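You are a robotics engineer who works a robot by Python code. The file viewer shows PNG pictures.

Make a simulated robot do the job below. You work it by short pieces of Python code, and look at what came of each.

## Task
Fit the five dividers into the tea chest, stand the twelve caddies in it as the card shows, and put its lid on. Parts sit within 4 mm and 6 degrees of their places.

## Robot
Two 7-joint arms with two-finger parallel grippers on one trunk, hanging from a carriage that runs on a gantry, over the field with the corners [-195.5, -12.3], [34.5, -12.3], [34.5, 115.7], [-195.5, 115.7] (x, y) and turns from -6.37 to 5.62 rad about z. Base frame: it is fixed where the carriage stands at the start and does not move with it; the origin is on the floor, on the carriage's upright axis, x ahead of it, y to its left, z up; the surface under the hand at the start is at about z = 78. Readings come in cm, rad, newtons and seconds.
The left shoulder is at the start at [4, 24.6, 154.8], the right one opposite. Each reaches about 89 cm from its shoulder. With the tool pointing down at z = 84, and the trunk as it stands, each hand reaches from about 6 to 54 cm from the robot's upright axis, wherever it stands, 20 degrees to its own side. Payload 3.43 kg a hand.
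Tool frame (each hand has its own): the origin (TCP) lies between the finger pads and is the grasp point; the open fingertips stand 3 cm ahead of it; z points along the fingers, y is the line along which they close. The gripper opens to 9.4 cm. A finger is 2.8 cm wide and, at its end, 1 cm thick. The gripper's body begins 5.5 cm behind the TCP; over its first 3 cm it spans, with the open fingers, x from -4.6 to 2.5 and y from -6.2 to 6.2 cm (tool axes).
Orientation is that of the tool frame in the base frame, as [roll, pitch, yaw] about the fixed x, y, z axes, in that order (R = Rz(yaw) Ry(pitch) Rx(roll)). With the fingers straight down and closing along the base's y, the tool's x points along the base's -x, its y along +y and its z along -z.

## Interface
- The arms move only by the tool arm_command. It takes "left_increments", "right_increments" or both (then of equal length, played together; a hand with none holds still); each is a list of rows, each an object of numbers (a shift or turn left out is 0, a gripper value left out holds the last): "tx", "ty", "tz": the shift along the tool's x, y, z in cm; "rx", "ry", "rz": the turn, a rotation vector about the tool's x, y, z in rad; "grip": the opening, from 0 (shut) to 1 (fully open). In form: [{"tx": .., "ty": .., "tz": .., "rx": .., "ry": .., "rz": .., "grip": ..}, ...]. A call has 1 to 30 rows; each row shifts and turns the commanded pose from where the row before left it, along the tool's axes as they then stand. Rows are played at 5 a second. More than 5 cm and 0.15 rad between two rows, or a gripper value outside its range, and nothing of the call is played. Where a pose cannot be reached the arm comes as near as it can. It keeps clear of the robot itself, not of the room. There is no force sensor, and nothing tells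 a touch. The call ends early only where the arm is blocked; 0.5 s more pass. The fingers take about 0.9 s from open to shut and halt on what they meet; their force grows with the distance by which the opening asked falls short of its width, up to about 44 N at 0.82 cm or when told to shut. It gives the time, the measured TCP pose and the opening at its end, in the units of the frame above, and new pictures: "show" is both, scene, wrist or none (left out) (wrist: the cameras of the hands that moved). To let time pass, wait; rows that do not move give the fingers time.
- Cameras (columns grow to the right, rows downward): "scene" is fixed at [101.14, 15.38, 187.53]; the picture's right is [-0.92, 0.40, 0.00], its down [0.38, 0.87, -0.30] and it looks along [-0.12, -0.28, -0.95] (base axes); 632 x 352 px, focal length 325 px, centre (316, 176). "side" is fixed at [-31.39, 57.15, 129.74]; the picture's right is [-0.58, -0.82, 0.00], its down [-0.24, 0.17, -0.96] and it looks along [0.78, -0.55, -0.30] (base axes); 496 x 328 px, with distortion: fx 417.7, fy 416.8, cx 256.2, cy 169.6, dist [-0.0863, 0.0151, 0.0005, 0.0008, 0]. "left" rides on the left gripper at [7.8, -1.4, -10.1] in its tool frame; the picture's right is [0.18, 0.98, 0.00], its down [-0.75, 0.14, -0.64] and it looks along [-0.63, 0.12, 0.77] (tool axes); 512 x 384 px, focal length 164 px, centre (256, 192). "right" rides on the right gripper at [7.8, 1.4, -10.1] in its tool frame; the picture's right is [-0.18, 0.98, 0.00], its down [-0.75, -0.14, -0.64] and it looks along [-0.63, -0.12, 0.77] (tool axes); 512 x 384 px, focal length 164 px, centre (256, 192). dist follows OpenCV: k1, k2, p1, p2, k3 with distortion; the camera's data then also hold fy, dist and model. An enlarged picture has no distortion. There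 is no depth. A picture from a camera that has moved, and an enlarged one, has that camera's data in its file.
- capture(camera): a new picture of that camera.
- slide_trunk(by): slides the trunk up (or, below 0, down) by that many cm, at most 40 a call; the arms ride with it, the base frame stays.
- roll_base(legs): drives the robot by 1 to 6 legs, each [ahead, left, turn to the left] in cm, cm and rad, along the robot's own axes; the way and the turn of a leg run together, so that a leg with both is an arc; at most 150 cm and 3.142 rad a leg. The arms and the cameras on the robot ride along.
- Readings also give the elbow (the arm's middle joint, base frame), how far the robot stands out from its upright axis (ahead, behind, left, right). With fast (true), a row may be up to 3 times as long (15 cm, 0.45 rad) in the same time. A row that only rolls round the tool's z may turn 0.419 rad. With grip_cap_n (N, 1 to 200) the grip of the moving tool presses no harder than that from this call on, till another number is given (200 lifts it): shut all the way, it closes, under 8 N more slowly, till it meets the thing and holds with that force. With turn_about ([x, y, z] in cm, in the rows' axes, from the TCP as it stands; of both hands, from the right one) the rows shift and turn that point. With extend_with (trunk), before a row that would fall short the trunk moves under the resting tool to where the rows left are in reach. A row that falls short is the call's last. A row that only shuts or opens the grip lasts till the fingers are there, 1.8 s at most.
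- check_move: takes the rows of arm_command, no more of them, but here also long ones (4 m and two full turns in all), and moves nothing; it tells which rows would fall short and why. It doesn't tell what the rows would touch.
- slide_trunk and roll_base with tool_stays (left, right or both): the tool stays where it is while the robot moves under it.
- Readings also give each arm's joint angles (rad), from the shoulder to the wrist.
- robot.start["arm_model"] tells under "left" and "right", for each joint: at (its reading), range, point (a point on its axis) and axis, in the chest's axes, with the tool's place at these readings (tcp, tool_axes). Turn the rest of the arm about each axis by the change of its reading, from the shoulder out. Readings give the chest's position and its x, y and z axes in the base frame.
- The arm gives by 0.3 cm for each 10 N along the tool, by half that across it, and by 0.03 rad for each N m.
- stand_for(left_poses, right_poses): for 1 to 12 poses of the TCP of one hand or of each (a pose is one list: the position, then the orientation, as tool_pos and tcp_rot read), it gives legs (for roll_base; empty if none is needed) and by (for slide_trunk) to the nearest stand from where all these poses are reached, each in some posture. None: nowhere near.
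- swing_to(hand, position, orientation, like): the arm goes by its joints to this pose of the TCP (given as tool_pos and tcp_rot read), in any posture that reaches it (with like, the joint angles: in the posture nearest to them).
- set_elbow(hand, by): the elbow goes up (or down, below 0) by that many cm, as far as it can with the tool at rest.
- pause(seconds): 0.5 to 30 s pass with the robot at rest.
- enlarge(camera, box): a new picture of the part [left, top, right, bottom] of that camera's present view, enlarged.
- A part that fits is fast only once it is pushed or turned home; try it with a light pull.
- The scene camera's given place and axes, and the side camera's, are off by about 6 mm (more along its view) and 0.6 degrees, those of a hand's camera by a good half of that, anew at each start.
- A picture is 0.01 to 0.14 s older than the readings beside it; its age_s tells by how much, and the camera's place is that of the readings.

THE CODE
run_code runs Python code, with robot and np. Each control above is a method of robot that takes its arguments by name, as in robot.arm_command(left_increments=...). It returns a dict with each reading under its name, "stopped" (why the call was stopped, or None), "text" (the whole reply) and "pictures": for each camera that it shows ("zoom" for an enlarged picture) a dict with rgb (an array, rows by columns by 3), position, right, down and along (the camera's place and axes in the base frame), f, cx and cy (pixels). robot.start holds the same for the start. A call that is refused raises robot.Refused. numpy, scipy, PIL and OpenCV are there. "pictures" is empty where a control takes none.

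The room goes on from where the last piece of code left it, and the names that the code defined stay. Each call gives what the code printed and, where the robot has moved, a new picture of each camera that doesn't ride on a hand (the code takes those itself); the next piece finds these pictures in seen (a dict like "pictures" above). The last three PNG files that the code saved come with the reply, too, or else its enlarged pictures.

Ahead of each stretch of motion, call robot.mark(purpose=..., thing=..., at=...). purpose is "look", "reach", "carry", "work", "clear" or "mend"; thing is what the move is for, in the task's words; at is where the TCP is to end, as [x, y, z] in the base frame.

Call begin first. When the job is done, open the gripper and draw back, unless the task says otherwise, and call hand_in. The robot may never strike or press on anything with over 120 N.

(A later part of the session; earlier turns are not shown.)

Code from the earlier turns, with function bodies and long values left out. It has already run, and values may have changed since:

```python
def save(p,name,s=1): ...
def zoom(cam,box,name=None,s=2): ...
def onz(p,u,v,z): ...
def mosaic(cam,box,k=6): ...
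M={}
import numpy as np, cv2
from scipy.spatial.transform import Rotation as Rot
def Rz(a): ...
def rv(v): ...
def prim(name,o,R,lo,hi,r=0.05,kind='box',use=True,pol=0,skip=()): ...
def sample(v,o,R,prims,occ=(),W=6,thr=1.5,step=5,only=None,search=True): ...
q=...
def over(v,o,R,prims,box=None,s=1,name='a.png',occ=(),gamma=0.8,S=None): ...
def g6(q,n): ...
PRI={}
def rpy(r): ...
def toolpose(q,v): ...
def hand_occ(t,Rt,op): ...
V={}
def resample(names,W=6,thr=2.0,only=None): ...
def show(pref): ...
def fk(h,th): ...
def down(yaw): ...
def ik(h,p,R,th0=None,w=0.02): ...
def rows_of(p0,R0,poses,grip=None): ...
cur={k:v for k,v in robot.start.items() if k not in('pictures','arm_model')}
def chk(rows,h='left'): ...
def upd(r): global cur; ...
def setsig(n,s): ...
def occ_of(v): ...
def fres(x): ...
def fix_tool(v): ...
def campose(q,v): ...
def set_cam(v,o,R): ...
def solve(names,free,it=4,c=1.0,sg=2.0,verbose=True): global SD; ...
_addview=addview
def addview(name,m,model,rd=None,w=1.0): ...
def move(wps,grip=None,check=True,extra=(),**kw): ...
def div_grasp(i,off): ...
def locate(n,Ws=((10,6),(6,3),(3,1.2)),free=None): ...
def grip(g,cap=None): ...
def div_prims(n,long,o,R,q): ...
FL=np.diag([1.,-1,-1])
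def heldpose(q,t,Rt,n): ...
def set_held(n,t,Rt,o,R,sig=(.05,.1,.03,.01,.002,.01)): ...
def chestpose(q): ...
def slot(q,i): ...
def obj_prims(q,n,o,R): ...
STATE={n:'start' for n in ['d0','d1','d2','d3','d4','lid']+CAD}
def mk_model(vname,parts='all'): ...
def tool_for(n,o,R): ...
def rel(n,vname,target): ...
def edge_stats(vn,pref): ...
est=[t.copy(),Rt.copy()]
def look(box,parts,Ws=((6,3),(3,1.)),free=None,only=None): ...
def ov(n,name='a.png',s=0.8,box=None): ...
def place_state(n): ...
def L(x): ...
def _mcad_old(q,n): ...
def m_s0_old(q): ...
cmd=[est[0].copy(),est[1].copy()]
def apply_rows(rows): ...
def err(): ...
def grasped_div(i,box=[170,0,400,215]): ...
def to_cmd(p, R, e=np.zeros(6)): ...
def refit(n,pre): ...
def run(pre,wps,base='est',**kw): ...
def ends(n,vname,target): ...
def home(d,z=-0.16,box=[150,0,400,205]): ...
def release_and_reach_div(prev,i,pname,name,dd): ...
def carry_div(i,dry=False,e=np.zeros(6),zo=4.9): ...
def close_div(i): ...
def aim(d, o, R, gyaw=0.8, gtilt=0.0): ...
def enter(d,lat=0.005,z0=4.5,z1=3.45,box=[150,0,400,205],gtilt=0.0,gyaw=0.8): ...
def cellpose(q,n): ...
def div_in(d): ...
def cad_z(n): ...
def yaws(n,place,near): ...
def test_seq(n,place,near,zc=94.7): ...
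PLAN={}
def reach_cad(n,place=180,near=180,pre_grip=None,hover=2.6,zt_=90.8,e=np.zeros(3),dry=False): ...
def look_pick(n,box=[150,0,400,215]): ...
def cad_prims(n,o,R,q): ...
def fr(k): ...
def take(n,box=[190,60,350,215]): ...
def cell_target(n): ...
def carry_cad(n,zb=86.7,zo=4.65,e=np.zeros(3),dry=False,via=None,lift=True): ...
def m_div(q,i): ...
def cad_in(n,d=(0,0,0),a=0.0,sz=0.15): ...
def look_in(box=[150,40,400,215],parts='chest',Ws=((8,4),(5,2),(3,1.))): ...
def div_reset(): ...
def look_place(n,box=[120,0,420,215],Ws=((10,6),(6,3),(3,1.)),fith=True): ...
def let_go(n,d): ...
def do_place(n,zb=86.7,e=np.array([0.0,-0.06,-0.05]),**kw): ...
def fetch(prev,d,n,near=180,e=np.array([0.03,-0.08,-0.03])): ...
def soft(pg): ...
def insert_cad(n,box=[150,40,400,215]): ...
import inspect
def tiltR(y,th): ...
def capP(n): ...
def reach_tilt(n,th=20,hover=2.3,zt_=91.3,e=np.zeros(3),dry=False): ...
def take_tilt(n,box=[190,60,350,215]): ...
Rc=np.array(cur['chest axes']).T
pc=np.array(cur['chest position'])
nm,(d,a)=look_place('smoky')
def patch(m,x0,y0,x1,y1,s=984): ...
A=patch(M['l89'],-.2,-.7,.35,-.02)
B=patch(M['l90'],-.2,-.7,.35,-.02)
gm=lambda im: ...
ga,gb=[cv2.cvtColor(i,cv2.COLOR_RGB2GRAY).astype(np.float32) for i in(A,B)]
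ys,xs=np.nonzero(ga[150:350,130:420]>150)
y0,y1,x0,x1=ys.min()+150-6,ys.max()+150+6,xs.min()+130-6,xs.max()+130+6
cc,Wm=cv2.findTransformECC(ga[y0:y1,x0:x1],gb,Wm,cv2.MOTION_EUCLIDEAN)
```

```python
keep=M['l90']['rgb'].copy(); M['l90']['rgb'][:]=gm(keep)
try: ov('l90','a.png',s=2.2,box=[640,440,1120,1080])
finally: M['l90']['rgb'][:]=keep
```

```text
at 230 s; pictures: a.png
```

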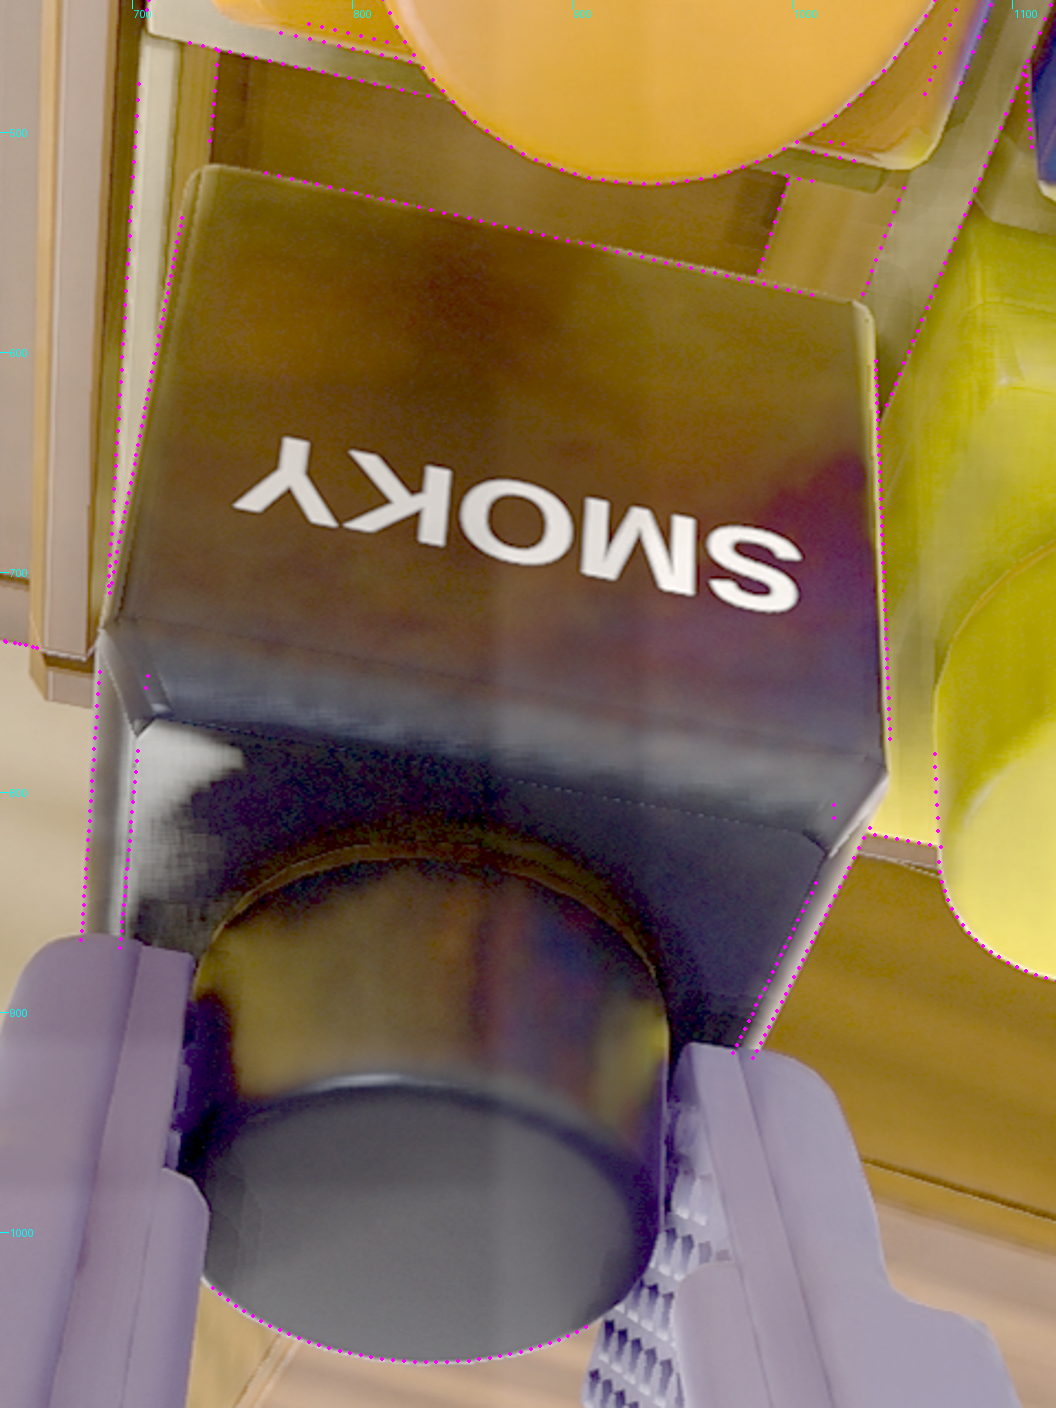

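```python
nm,(d_,a_),ok=insert_cad('smoky'); ov(nm,'b.png',s=0.55); print(ok)
```

```text
rows 4 t 231.6 stopped None read-target [0.055 0.009 0.051] [-0.005 -0.001  0.   ] open 3.04 j [0.312, 0.314, -1.192, 1.887, -0.435, -1.511, 1.564] chest z 138.96
{'l91': (1291, 0.27)}
vision-target [ 0.022  0.044 -0.009] [-0.006 -0.     0.   ]  vision-reading [ 0.033  0.042  0.019  0.001  0.001 -0.001]
{'l91': (1259, 0.19)}
smoky offset in slot frame [-0.046 -0.051  3.034] turn [ 0.001  0.008 -0.007]
err [ 0.072 -0.016 -0.092 -0.     0.     0.   ]
rows 5 t 232.9 stopped None read-target [-0.103 -0.111  0.024] [ 0.    -0.001  0.   ] open 3.04 j [0.379, 0.328, -1.302, 1.806, -0.382, -1.428, 1.614] chest z 138.96
{'l92': (1054, 0.3)}
vision-target [-0.024 -0.056  0.037] [ 0.     0.001 -0.   ]  vision-reading [ 0.017  0.01   0.015  0.001  0.    -0.001]
{'l92': (1059, 0.18)}
smoky offset in slot frame [-0.07   0.01  -0.019] turn [ 0.001  0.008 -0.007]
err [ 0.046 -0.068 -0.051 -0.     0.     0.   ]
True
at 233 s; pictures: scene, side, b.png
```

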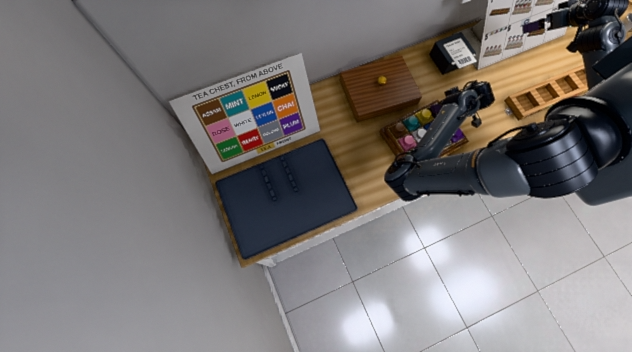

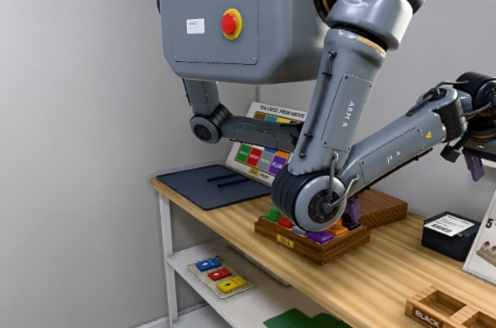

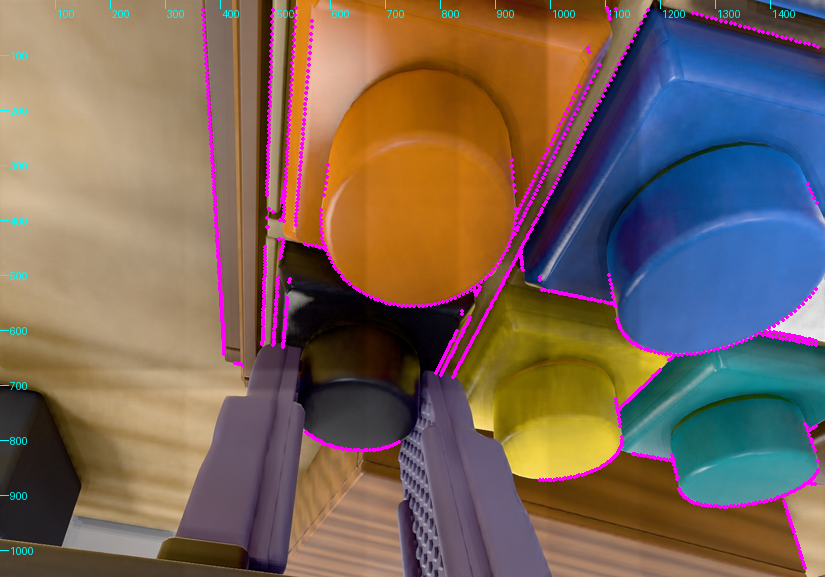

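```python
for n,s in STATE.items():
    if s=='in': print(n,g6(q,'i'+n).round(3))
pr=robot.capture(camera='right')['pictures']['right']; save(pr,'a.png',2)
zc=zoom('scene',[165,45,325,180],'b.png',1.5)
zd=zoom('scene',[470,0,590,75],'c.png',1.5)
```

```text
d0 [-0.004 -0.016  0.014  0.002 -0.     0.   ]
d1 [ 0.    -0.002  0.02   0.    -0.     0.   ]
d2 [ 0.     0.016  0.017 -0.002 -0.    -0.   ]
d3 [0.   0.   0.02 0.   0.   0.  ]
d4 [0.   0.   0.02 0.   0.   0.  ]
assam [ 0.    -0.006  0.004  0.     0.     0.   ]
mint [ 0.028  0.025  0.022 -0.    -0.    -0.004]
lemon [-0.032 -0.026  0.006  0.    -0.001 -0.   ]
rose [0. 0. 0. 0. 0. 0.]
white [-0.     0.042 -0.017 -0.     0.     0.   ]
ceylon [ 0.016 -0.023  0.013 -0.001  0.    -0.   ]
chai [ 0.049 -0.052  0.011 -0.    -0.001  0.003]
sencha [0. 0. 0. 0. 0. 0.]
berry [0. 0. 0. 0. 0. 0.]
oolong [ 0. -0.  0.  0.  0.  0.]
plum [0. 0. 0. 0. 0. 0.]
at 233 s; pictures: a.png, b.png, c.png
```

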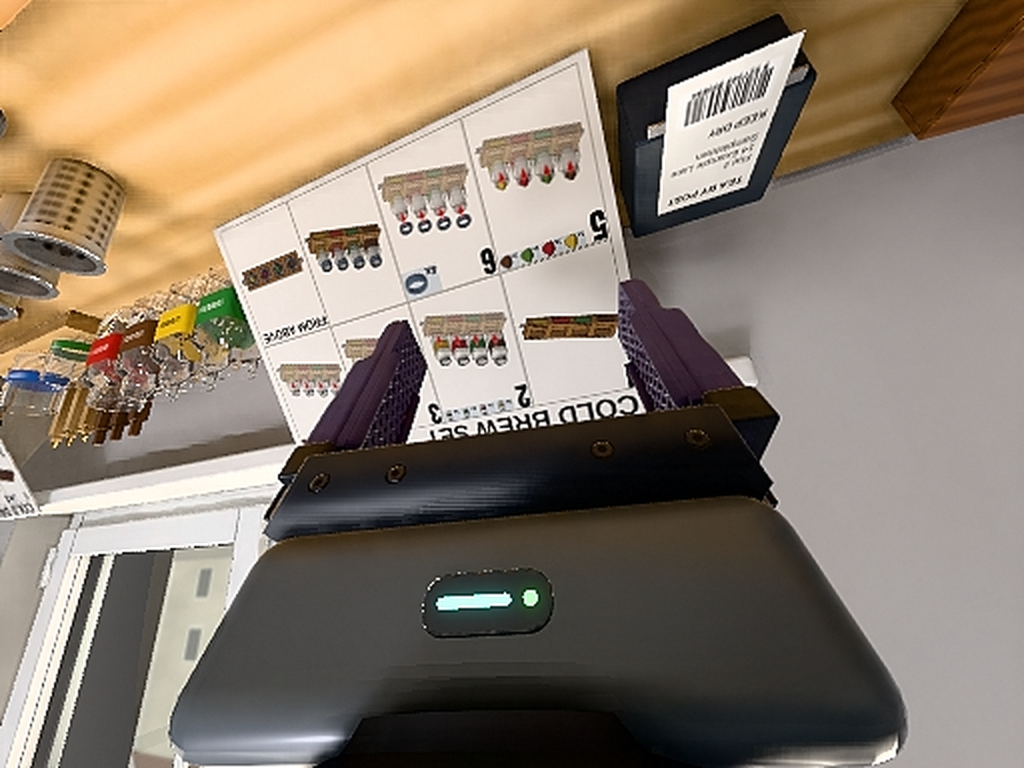

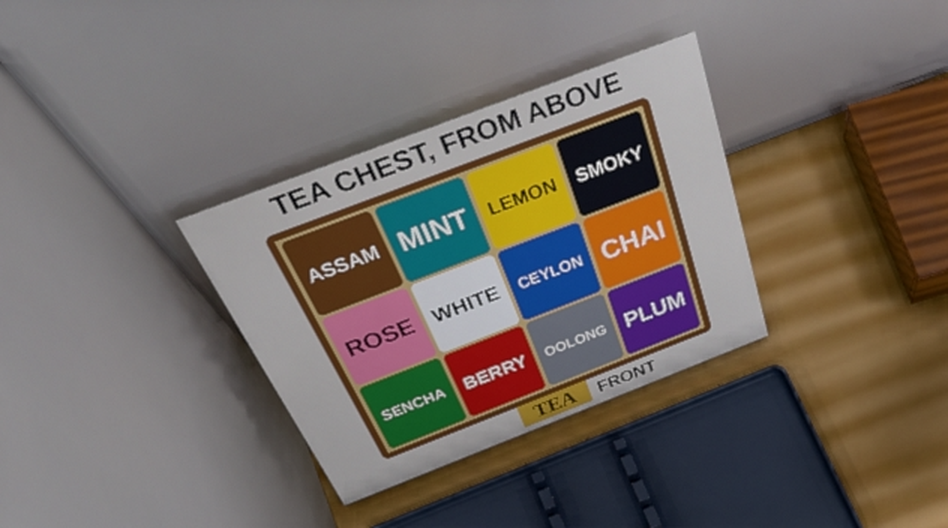

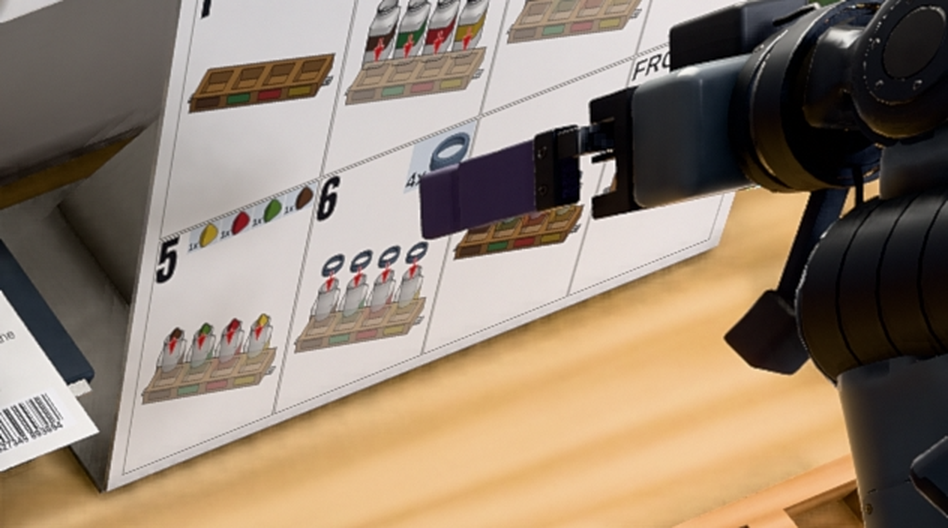

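```python
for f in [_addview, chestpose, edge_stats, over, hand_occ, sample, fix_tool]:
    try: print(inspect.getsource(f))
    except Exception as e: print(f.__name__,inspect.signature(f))
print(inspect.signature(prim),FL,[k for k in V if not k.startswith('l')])
save(M['l85']['rgb'][330:800,1100:1650],'a.png',2)
save(M['l90']['rgb'][500:820,560:800],'b.png',3)
ze=zoom('side',[250,160,420,275],'c.png',2)
```

```text
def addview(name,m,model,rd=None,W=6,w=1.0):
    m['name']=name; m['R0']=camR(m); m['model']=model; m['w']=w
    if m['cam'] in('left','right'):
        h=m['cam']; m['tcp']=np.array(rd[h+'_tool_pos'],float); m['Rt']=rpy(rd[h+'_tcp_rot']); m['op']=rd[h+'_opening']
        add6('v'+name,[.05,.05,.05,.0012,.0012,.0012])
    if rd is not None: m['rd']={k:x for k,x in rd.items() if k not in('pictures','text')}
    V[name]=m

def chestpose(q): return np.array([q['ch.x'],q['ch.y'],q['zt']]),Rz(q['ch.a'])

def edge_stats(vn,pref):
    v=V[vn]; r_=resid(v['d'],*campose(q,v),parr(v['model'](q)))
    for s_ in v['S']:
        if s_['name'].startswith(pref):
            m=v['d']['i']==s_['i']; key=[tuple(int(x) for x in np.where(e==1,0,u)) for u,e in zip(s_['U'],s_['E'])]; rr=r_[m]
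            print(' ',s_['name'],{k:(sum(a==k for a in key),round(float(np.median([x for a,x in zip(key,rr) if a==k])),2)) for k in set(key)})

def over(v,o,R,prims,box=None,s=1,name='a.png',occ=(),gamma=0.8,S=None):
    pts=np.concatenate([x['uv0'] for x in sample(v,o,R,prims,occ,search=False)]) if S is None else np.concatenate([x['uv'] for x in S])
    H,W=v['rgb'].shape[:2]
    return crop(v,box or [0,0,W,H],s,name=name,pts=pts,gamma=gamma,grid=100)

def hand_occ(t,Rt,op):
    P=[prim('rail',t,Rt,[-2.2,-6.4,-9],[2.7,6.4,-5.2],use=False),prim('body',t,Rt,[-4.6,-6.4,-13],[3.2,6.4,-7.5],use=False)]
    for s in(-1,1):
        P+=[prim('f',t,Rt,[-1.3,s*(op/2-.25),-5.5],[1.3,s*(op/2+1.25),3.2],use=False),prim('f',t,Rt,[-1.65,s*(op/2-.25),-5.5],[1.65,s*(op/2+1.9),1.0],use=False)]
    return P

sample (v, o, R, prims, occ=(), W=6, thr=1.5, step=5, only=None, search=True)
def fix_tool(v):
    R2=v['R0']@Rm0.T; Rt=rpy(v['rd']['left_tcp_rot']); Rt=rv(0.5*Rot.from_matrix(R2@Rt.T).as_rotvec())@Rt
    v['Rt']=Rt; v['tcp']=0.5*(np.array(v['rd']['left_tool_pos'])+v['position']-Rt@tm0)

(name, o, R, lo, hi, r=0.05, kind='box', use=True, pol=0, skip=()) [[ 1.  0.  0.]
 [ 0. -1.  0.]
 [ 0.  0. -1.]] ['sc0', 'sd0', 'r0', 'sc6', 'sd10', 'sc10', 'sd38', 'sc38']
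at 233 s; pictures: a.png, b.png, c.png
```

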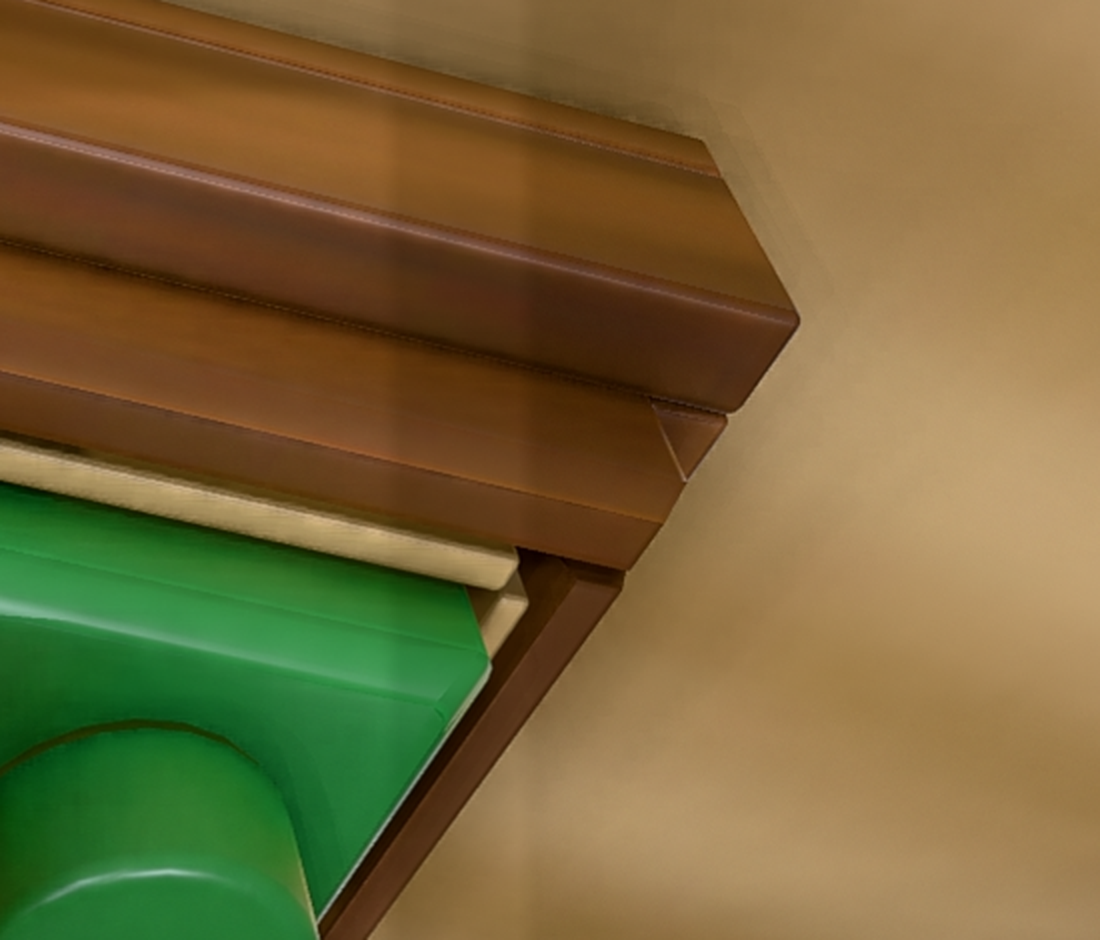

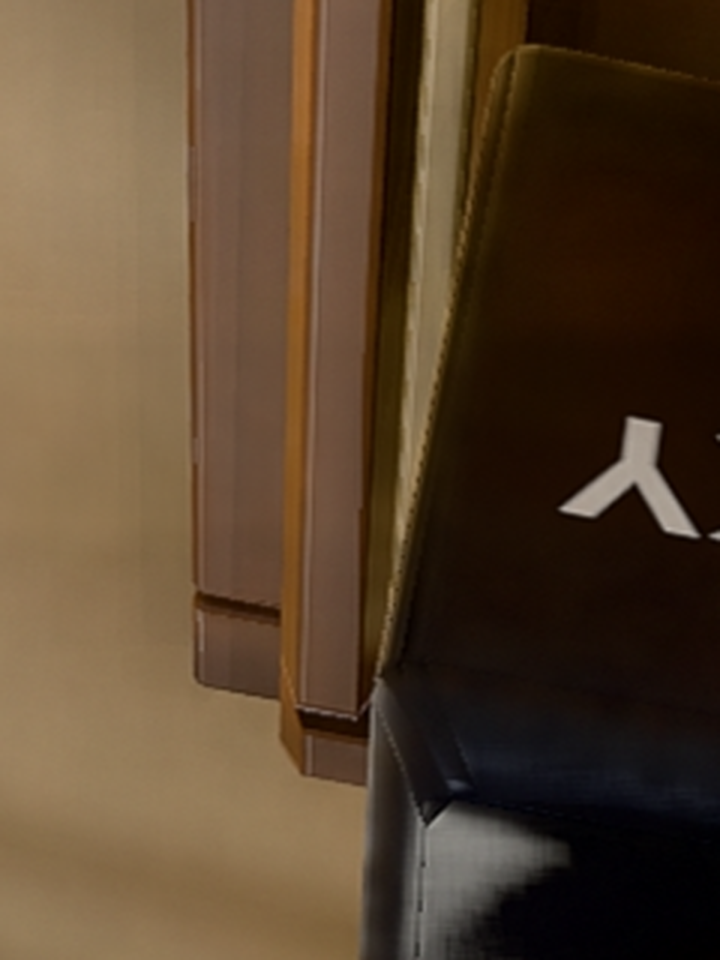

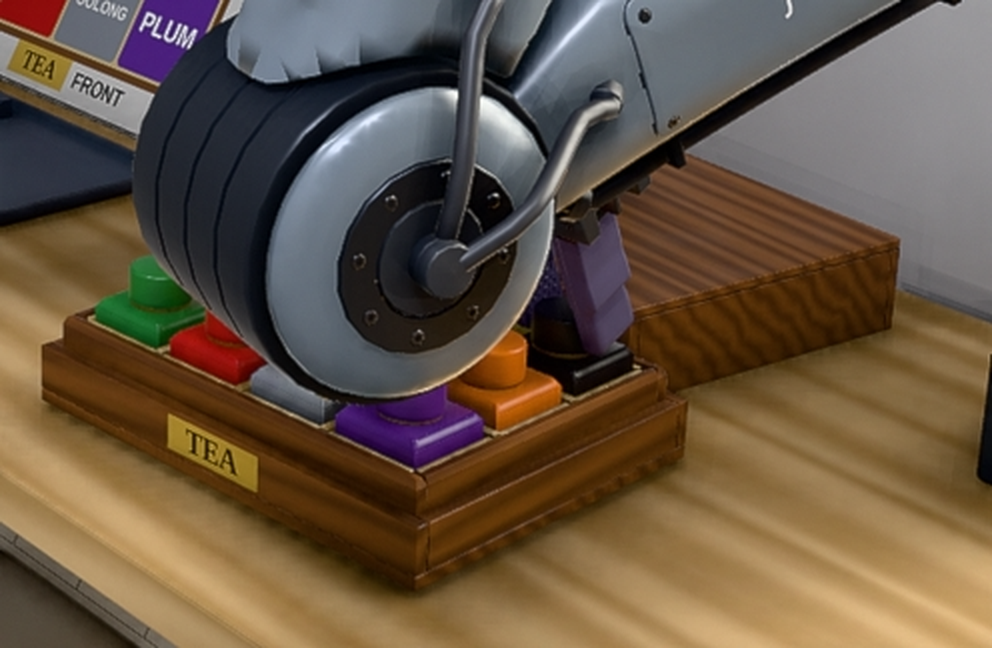

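```python
def vcam(n):
    v=V[n]; o,R=campose(q,v); return dict(position=o,right=R[:,0],down=R[:,1],along=R[:,2],f=v['f'],cx=v['cx'],cy=v['cy'])
oc,Rch=chestpose(q); c85=vcam('l85'); c90=vcam('l90')
inch=lambda X:(Rch.T@(X-oc)).round(2)
print('lip foot',inch(onz(c85,1100+650/2,330+398/2,q['zt']+3.25)),'plinth corner',inch(onz(c85,1100+799/2,330+320/2,q['zt']+3.25)))
for z in (4.7,4.8,4.9,5.0,5.1,5.2,5.3): print(z,inch(onz(c85,1100+685/2,330+482/2,q['zt']+z)),inch(onz(c85,1100+662/2,330+523/2,q['zt']+z)),inch(onz(c90,560+281/3,500+738/3,q['zt']+z)),inch(onz(c90,560+304/3,500+775/3,q['zt']+z)))
LGZ=8.65
yl=q['lid.a']+np.pi/2; gl=np.array([q['lid.x'],q['lid.y'],q['zt']+LGZ]); Rl=down(yl); Rp=down(q['ch.a']+np.pi/2); pp=oc+[0,0,3.25+LGZ]
poses=[(np.r_[cmd[0][:2],92.3],cmd[1]),(np.r_[gl[:2],92.3],Rl),(gl,Rl),(np.r_[gl[:2],95.8],Rl),(np.r_[pp[:2],95.8],Rp),(pp,Rp),(pp+[0,0,6],Rp)]
print(chk(rows_of(cmd[0],cmd[1],poses)))
for p_,R_ in [(gl,Rl),(np.r_[pp[:2],95.8],Rp),(pp,Rp)]:
    th_,res=ik('left',Rc.T@(p_-pc),Rc.T@R_,cur['left_joint angles']); t,Rr,pts,_=fk('left',th_); print(th_.round(2),round(res,3),'wrist',(Rc@pts[5]+pc).round(1),'elbow',(Rc@pts[3]+pc).round(1))
```

```text
lip foot [11.72  9.    3.25] plinth corner [12.45  9.77  3.25]
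4.7 [11.56  9.09  4.7 ] [11.61  8.77  4.7 ] [-11.69  -8.7    4.7 ] [-11.53  -8.98   4.7 ]
4.8 [11.5   9.13  4.8 ] [11.55  8.81  4.8 ] [-11.68  -8.61   4.8 ] [-11.52  -8.88   4.8 ]
4.9 [11.44  9.17  4.9 ] [11.49  8.86  4.9 ] [-11.66  -8.52   4.9 ] [-11.51  -8.79   4.9 ]
5.0 [11.37  9.22  5.  ] [11.42  8.9   5.  ] [-11.65  -8.42   5.  ] [-11.49  -8.69   5.  ]
5.1 [11.31  9.26  5.1 ] [11.36  8.95  5.1 ] [-11.63  -8.33   5.1 ] [-11.48  -8.6    5.1 ]
5.2 [11.25  9.3   5.2 ] [11.3   8.99  5.2 ] [-11.62  -8.24   5.2 ] [-11.47  -8.5    5.2 ]
5.3 [11.18  9.35  5.3 ] [11.23  9.04  5.3 ] [-11.61  -8.14   5.3 ] [-11.45  -8.41   5.3 ]
every row is in reach
[ 0.39 -0.13 -0.3   1.16 -0.03 -1.57  0.09] 0.0 wrist [ 51.1 -38.9 105.7] elbow [ 57.   -3.3 109. ]
[-0.18  0.1  -0.61  2.13 -0.06 -1.93  0.58] 0.0 wrist [ 45.3 -14.8 114.8] elbow [ 60.5  16.6 105. ]
[-0.2   0.13 -0.61  2.   -0.07 -1.76  0.6 ] 0.0 wrist [ 45.3 -14.8 108.9] elbow [ 61.2  17.5 105.1]
at 233 s; pictures: scene, side
```

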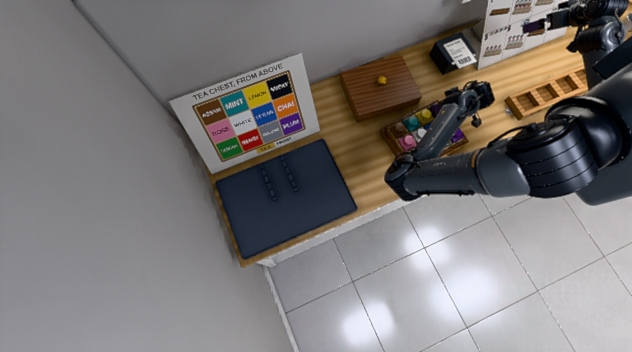

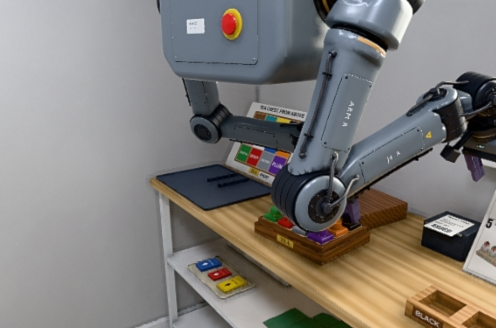

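```python
yl=q['lid.a']+np.pi; Rl=down(yl); Rp=down(q['ch.a']+np.pi)
poses=[(np.r_[cmd[0][:2],92.3],cmd[1]),(np.r_[gl[:2],92.3],Rl),(gl,Rl),(np.r_[gl[:2],95.8],Rl),(np.r_[pp[:2],95.8],Rp),(pp,Rp),(pp+[0,0,6],Rp)]
tx=chk(rows_of(cmd[0],cmd[1],poses)); print(tx); assert 'every row' in tx
hv=gl+[0,0,3.1]-np.array([0.03,-0.05,-0.03]); dd=hv[:2]-cmd[0][:2]; dd/=np.linalg.norm(dd)
wps=[(np.r_[cmd[0][:2],92.3],cmd[1]),(np.r_[hv[:2]-dd*2,92.3],Rl),(hv,Rl)]
let_go('smoky',d_)
robot.mark(purpose='reach',thing='lid',at=L(gl))
run([],wps,base='cmd',blend=[2.0,2.5],ease=(2,3),w=0.145)
nm=look([40,0,480,230],'all',Ws=((14,10),(10,6),(6,3)))
old=np.array([q['lid.'+k] for k in 'xya'])
for W,c in((6,3),(3,1.)):
    resample([nm],W); solve([nm],lambda k:k.startswith('v'+nm+'.') or k in('lid.x','lid.y','lid.a'),it=3,c=c,verbose=W==3)
est[0],est[1]=toolpose(q,V[nm]); print('lid moved',np.array([q['lid.'+k] for k in 'xya'])-old,'est',est[0],'err',err()); edge_stats(nm,'lid'); ov(nm,'c.png',s=0.45)
```

```text
every row is in reach
t 233.7 open 4.47 None
rows 14 t 236.9 stopped None read-target [ 0.029 -0.015  0.084] [ 0.004 -0.001 -0.001] open 4.47 j [0.393, -0.131, -0.312, 1.237, 0.01, -1.656, 1.628] chest z 138.96
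{'l93': (916, 0.61)}
vision-target [ 0.007 -0.057  0.003] [ 0.007 -0.004  0.001]  vision-reading [-0.041 -0.013  0.027  0.002 -0.002  0.001]
{'l93': (911, 0.32)}
lid moved [-0.039  0.003 -0.002] est [ 51.028 -38.864  89.813] err [-0.023 -0.048 -0.003  0.006 -0.004 -0.001]
  lid.b {(0, -1, 1): (170, 0.01), (0, 1, 1): (156, 0.17)}
  lid.k {(0, -1, -1): (1, -0.11), (1, 0, 1): (1, 0.44), (-1, 0, -1): (1, 0.44), (0, 0, 0): (4, -0.21), (0, 0, -1): (41, 0.26), (0, 0, 1): (63, 0.14), (0, 1, 1): (1, -0.18)}
at 237 s; pictures: scene, side, c.png
```

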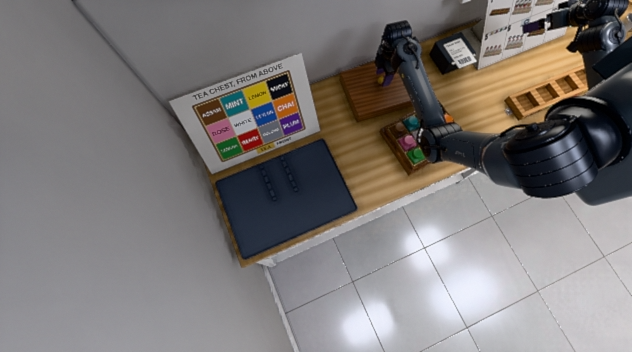

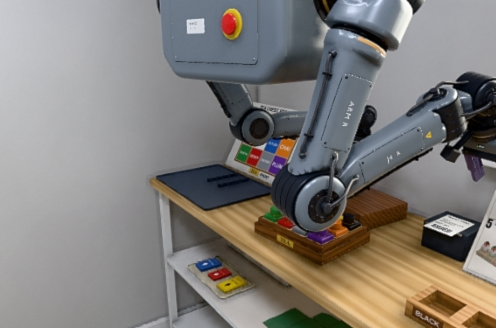

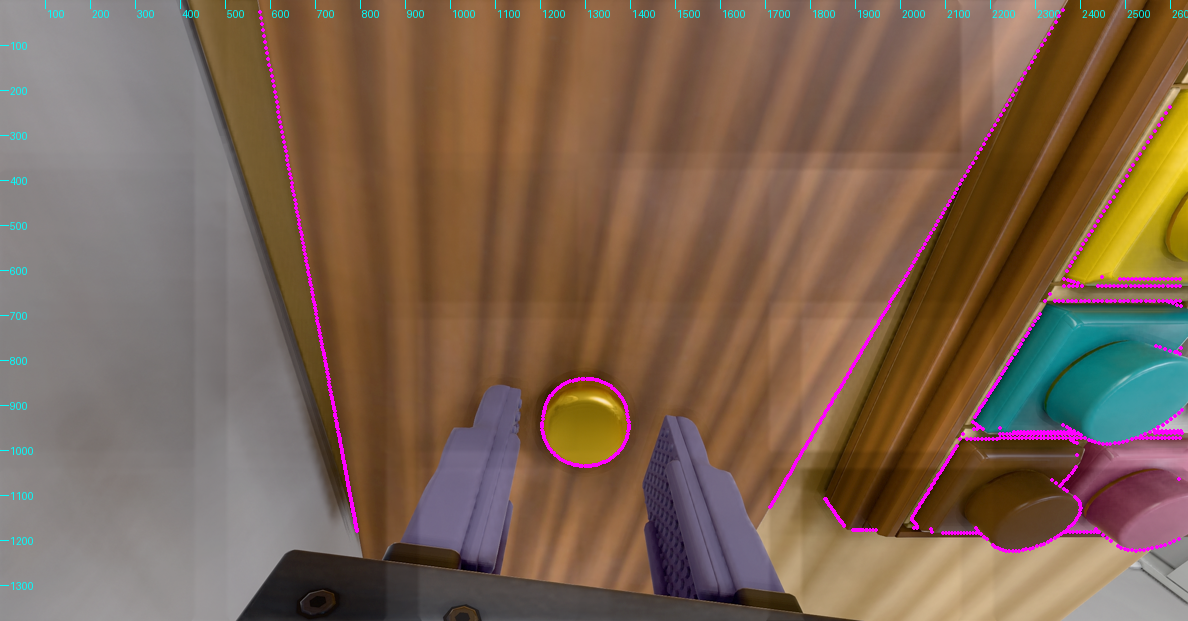

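```python
gl=np.array([q['lid.x'],q['lid.y'],q['zt']+LGZ]); Rt=est[1].copy()
c=np.array([q['lid.x'],q['lid.y'],q['zt']+7.56]); pg=c-Rt[:,2]*(LGZ-7.56)
run([],[(pg+[0,0,1.8],Rt),(pg,Rt)],v=1.3,ease=(0,1),check=False,blend=0.3,post=[{'grip':0}])
print(cur['left_opening'])
o=np.array([q['lid.x'],q['lid.y'],q['zt']]); R=Rz(q['lid.a']+np.pi)
STATE['lid']='held'; set_held('lid',est[0],est[1],o,R,sig=(.1,.1,.06,.008,.008,.01)); exp_=g6(q,'hlid')
nm=look([40,0,500,230],'all',Ws=((10,6),(6,3),(3,1.)),free=lambda k:k.startswith('hlid.'))
print('expected',exp_); show('hlid'); edge_stats(nm,'lid'); ov(nm,'c.png',s=0.45)
t,Rt=toolpose(q,V[nm]); oh,Rh=heldpose(q,t,Rt,'lid'); print(oh-o,Rot.from_matrix(Rh@R.T).as_rotvec())
ze=zoom('side',[250,185,390,275],'a.png',2)
```

```text
rows 4 t 239.0 stopped None read-target [0.002 0.07  0.014] [-0.004  0.001  0.   ] open 2.9 j [0.396, -0.133, -0.312, 1.147, 0.017, -1.567, 1.623] chest z 138.96
2.9
{'l94': (806, 0.3)}
vision-target [0.017 0.005 0.03 ] [-0.002 -0.     0.   ]  vision-reading [-0.011 -0.03   0.019  0.001 -0.001  0.   ]
expected [ 0.027 -0.051  8.65   0.007  0.004  0.001]
hlid.0=0.060(0.006)  hlid.1=-0.040(0.003)  hlid.2=8.625(0.004)  hlid.3=0.004(0.001)  hlid.4=0.004(0.001)  hlid.5=0.000(0.000)
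  lid.b {(0, -1, 1): (197, -0.0), (0, 1, 1): (156, -0.01)}
  lid.k {(0, 0, -1): (36, 0.28), (0, 0, 1): (33, 0.43), (1, 0, -1): (1, 0.01), (-1, 0, 1): (1, 0.49)}
[-0.013  0.001  0.055] [ 0.    -0.     0.001]
at 239 s; pictures: scene, side, c.png, a.png
```

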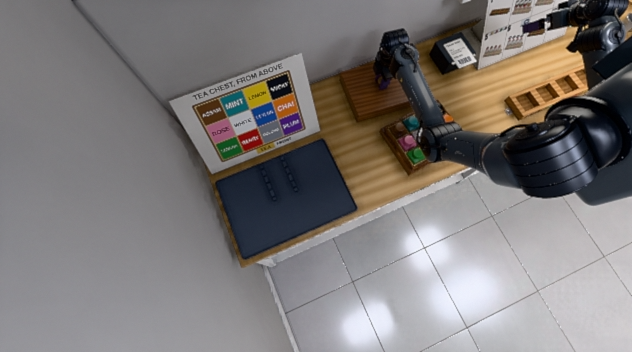

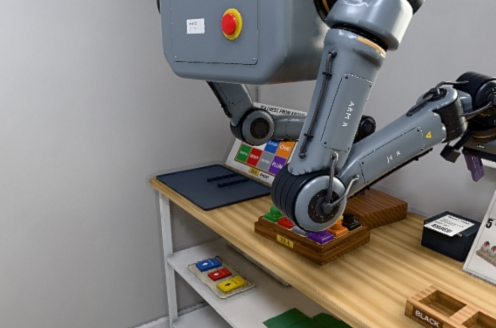

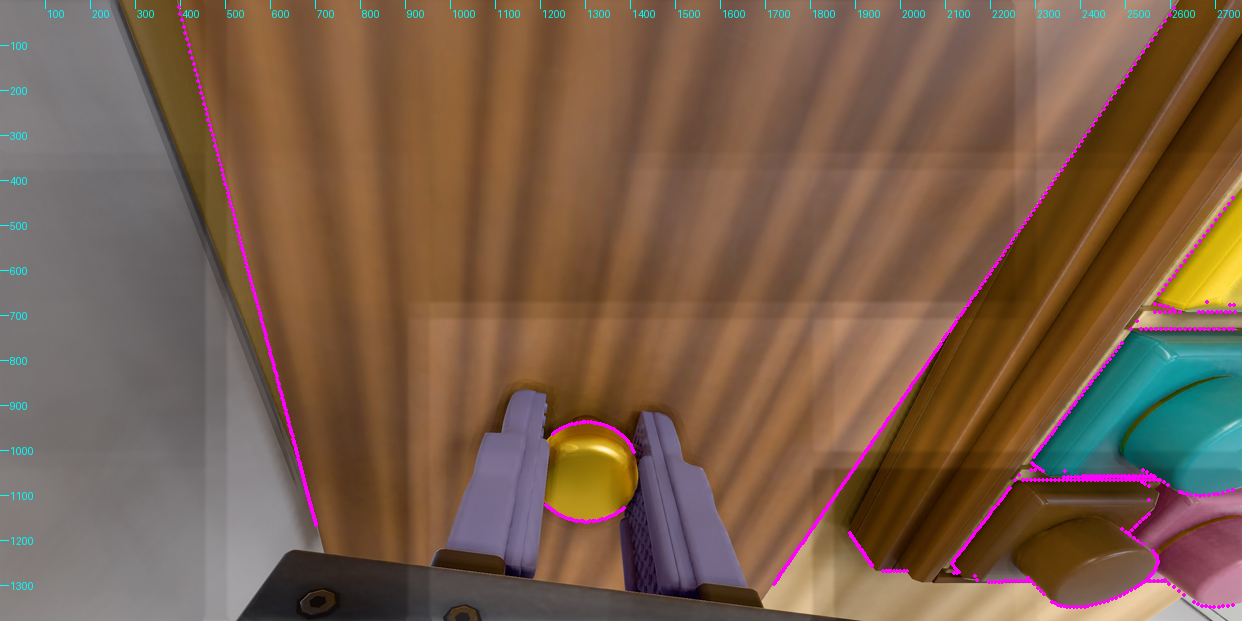

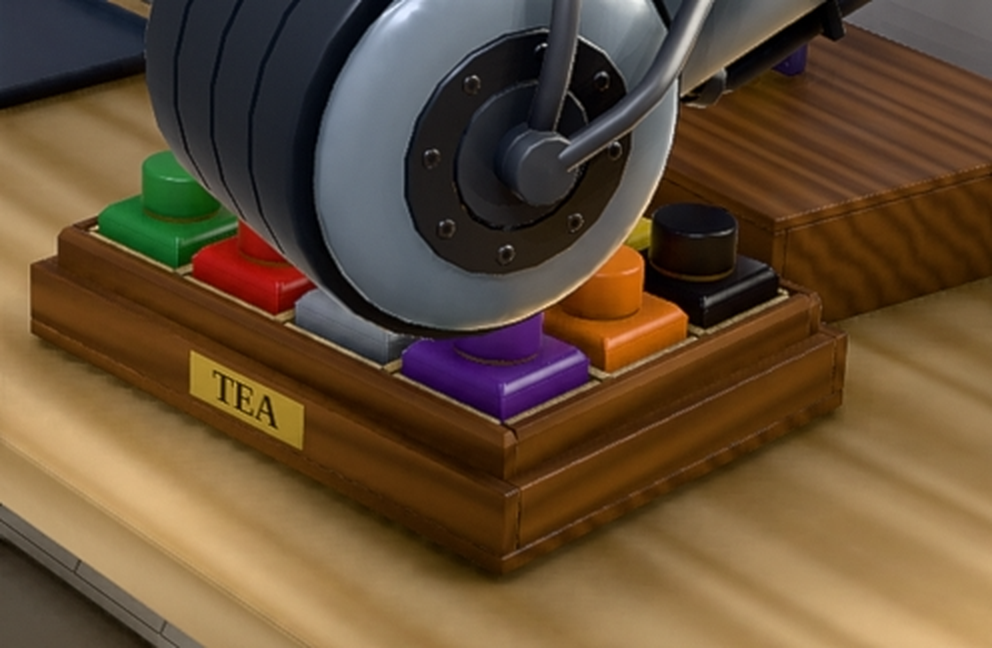

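```python
oL=oc+[0,0,3.25]; RL=Rch@Rz(np.pi); pg,Rg=tool_for('lid',oL,RL); print(pg,Rot.from_matrix(Rg@down(q['ch.a']+np.pi).T).as_rotvec())
e=np.array([0.0,-0.06,-0.1]); hv=pg+[0,0,2.4]-e; zc=87.2+q['hlid.2']
robot.mark(purpose='carry',thing='lid',at=L(pg))
wps=[(np.r_[cmd[0][:2],zc],cmd[1]),(np.r_[hv[:2],zc],Rg),(hv,Rg)]
run([],wps,base='cmd',blend=[2.5,1.5],v=3.2,ease=(3,4),w=0.1)
M['sdL']=mosaic('side',[250,175,380,275]); M['scL']=mosaic('scene',[370,85,480,185])
save(M['sdL'],'a.png',1.3); save(M['scL'],'b.png',1.4)
pl=robot.capture(camera='left')['pictures']['left']; save(pl,'c.png',2)
```

```text
[ 45.364 -14.803  89.911] [ 0.004 -0.004  0.   ]
rows 15 t 242.3 stopped None read-target [-0.144 -0.047 -0.011] [ 0.002 -0.004 -0.004] open 2.9 j [-0.176, 0.131, -0.63, 2.051, -0.014, -1.841, 2.138] chest z 138.97
at 242 s; pictures: scene, side, a.png, b.png, c.png
```

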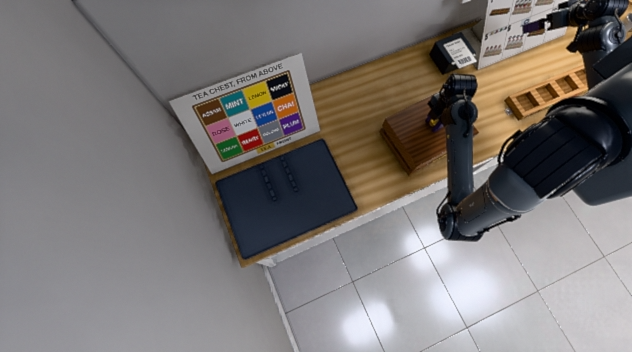

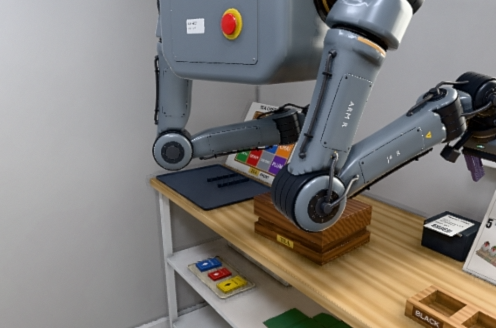

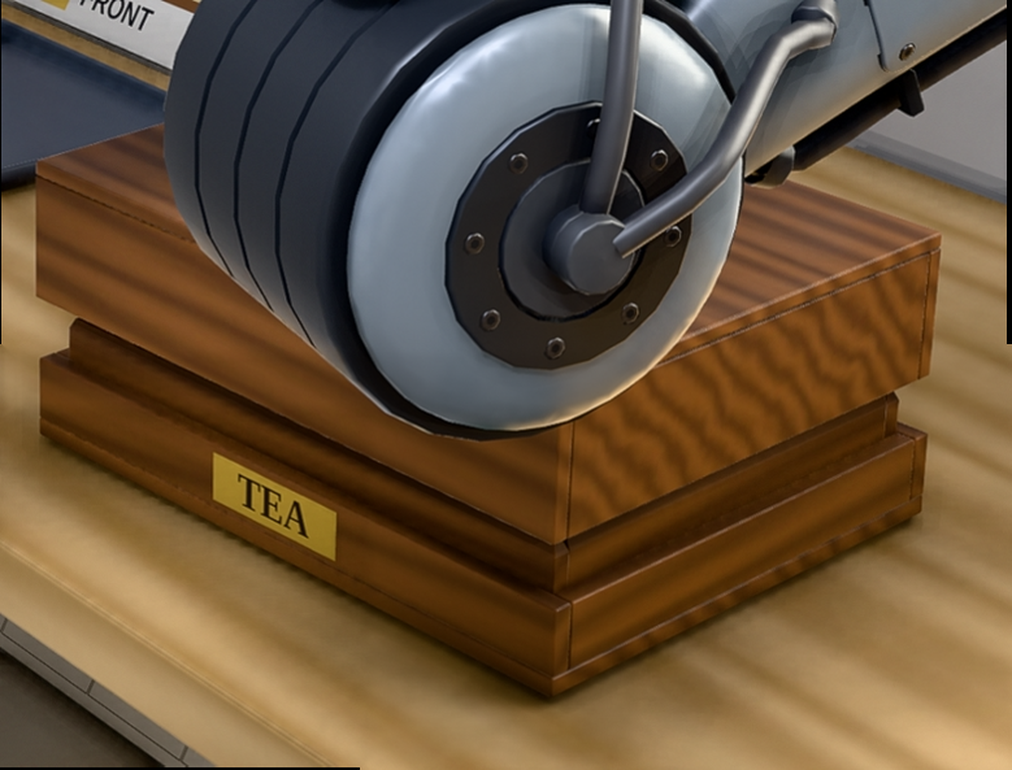

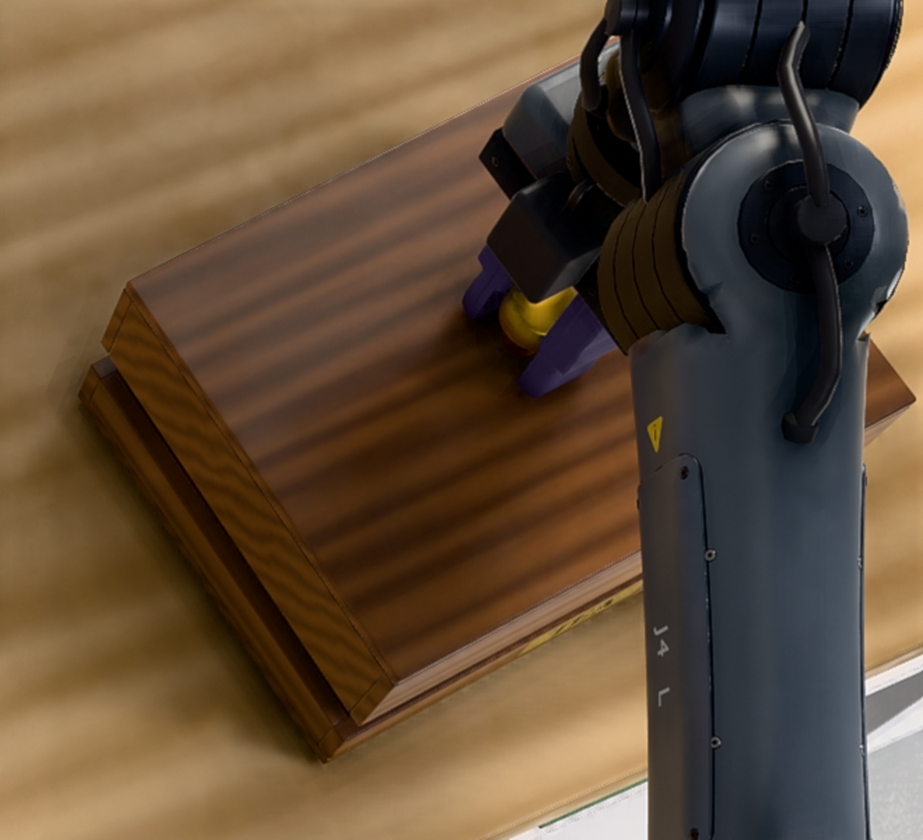

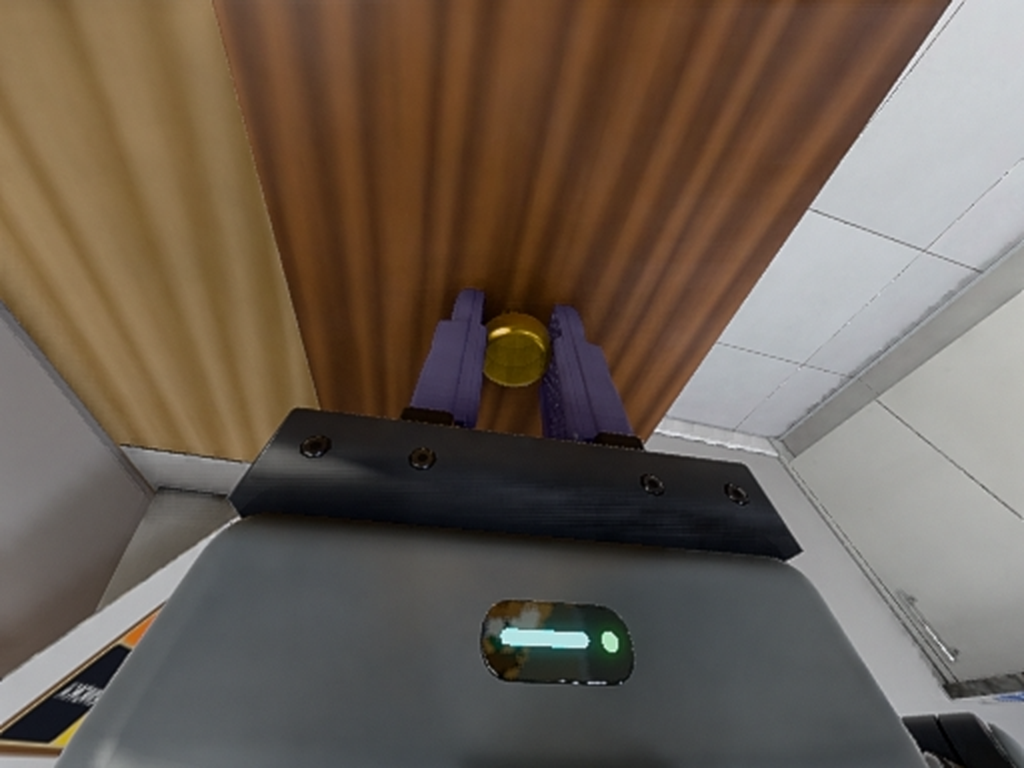

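```python
def seg_occ(a,b,r):
    a,b=np.array(a,float),np.array(b,float); z=(b-a)/np.linalg.norm(b-a); x=np.cross(z,[0.3,0.2,1]); x/=np.linalg.norm(x)
    return prim('occ',a,np.c_[x,np.cross(z,x),z],[-r,-r,-r],[r,r,np.linalg.norm(b-a)+r],kind='cyl',use=False)
def arm_occ(rd):
    P=[]; Rc=np.array(rd['chest axes']).T; pc=np.array(rd['chest position'])
    for h in('left','right'):
        t,Rr,pts,_=fk(h,rd[h+'_joint angles']); W=pts@Rc.T+pc; tcp=np.array(rd[h+'_tool_pos']); Rt=rpy(rd[h+'_tcp_rot'])
        P+=[seg_occ(W[1],W[3],7.0),seg_occ(W[3],W[5],6.0),seg_occ(W[5],tcp-Rt[:,2]*13,6.0)]
    return P
def lid_model(q):
    o,R=chestpose(q); d=g6(q,'L'); ol=o+R@(d[:3]+[0,0,q['ch.Ho']]); Rl=R@rv(d[3:])
    Ao,Bo,Ho=q['ch.Ao'],q['ch.Bo'],q['ch.Ho']
    return [prim('ch.pl',o,R,[-Ao,-Bo,0],[Ao,Bo,Ho],r=0.08,skip=((2,-1),)),prim('lip',o,R,[-11.73,-9.0,0],[11.73,9.0,4.6],use=False),
            prim('lid.b',ol,Rl,[-q['lid.A'],-q['lid.B'],0],[q['lid.A'],q['lid.B'],q['lid.H']],r=0.08),
            prim('lid.k',ol,Rl,[-1.5,-1.5,q['lid.Hk0']],[1.5,1.5,q['lid.Hk']],r=q['lid.r'],kind='cyl',pol=1)]
CAM0={k:q[k] for k in q if k.startswith(('scene.','side.'))}
def fit_lid(tag,z0,new=True):
    ns=['sd'+tag,'sc'+tag]
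    if new: M[ns[0]]=mosaic('side',[250,175,380,275]); M[ns[1]]=mosaic('scene',[370,85,480,185])
    for i in range(6): q['L.%d'%i]=z0 if i==2 else 0.; PRI['L.%d'%i]=(q['L.%d'%i],.5 if i<3 else .03)
    for k,x in CAM0.items(): q[k]=x
    camk=['scene.3','scene.4','side.3','side.4']
    for k in camk: PRI[k]=(q[k],0.001)
    for n in ns: addview(n,M[n],lid_model,cur); V[n]['occ']=arm_occ(cur); V[n]['step']=3
    for W,c in((8,4),(5,2),(3,1.),(3,.7)):
        resample(ns,W); solve(ns,camk+['L.%d'%i for i in range(6)],it=3,c=c,verbose=c==.7)
    show('L'); print('cam',[round(q[k]-CAM0[k],5) for k in camk])
    for n,f in zip(ns,'ab'): edge_stats(n,('ch','lid')); ov(n,f+'.png',s=1.3)
    return g6(q,'L')
dL=fit_lid('L',2.4,new=False)
nm=look([40,0,500,230],'tray',Ws=((10,6),(6,3),(3,1.)),free=lambda k:k.startswith('hlid.')); show('hlid')
t,Rt=toolpose(q,V[nm]); oh,Rh=heldpose(q,t,Rt,'lid'); print('hand view',Rch.T@(oh-oL),Rot.from_matrix(Rch.T@Rh@Rz(np.pi)).as_rotvec()); print('err',err())
```

```text
{'sdL': (216, 0.15), 'scL': (288, 0.3)}
L.0=0.146(0.029)  L.1=0.062(0.030)  L.2=2.335(0.042)  L.3=0.002(0.003)  L.4=-0.015(0.002)  L.5=-0.003(0.002)
cam [0.00083, 0.00031, 0.00018, 2e-05]
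  ch.pl {(-1, -1, 0): (18, -0.23), (1, 1, 0): (11, -0.2), (0, -1, 1): (7, -0.13)}
  lid.b {(1, 0, 1): (12, -0.01), (1, 1, 0): (32, -0.17), (0, -1, 1): (13, -0.68), (-1, 0, -1): (91, -0.01), (-1, -1, 0): (32, 0.03)}
  ch.pl {(1, -1, 0): (13, 0.05), (0, -1, 1): (4, 1.09)}
  lid.b {(1, 0, -1): (102, 0.06), (0, 1, -1): (50, 0.16), (0, -1, 1): (80, 0.98), (1, -1, 0): (24, -0.51)}
  lid.k {(0, 0, -1): (14, -1.34), (1, 0, -1): (1, -1.59)}
{'l95': (424, 0.06)}
vision-target [-0.011 -0.031 -0.025] [ 0.003 -0.005 -0.002]  vision-reading [ 0. -0.  0. -0.  0.  0.]
hlid.0=0.045(0.006)  hlid.1=-0.028(0.002)  hlid.2=8.651(0.003)  hlid.3=0.003(0.001)  hlid.4=0.004(0.000)  hlid.5=-0.001(0.000)
hand view [0.051 0.063 2.449] [ 0.003 -0.005 -0.002]
err [-0.012 -0.031 -0.025  0.003 -0.005 -0.002]
at 242 s; pictures: a.png, b.png
```

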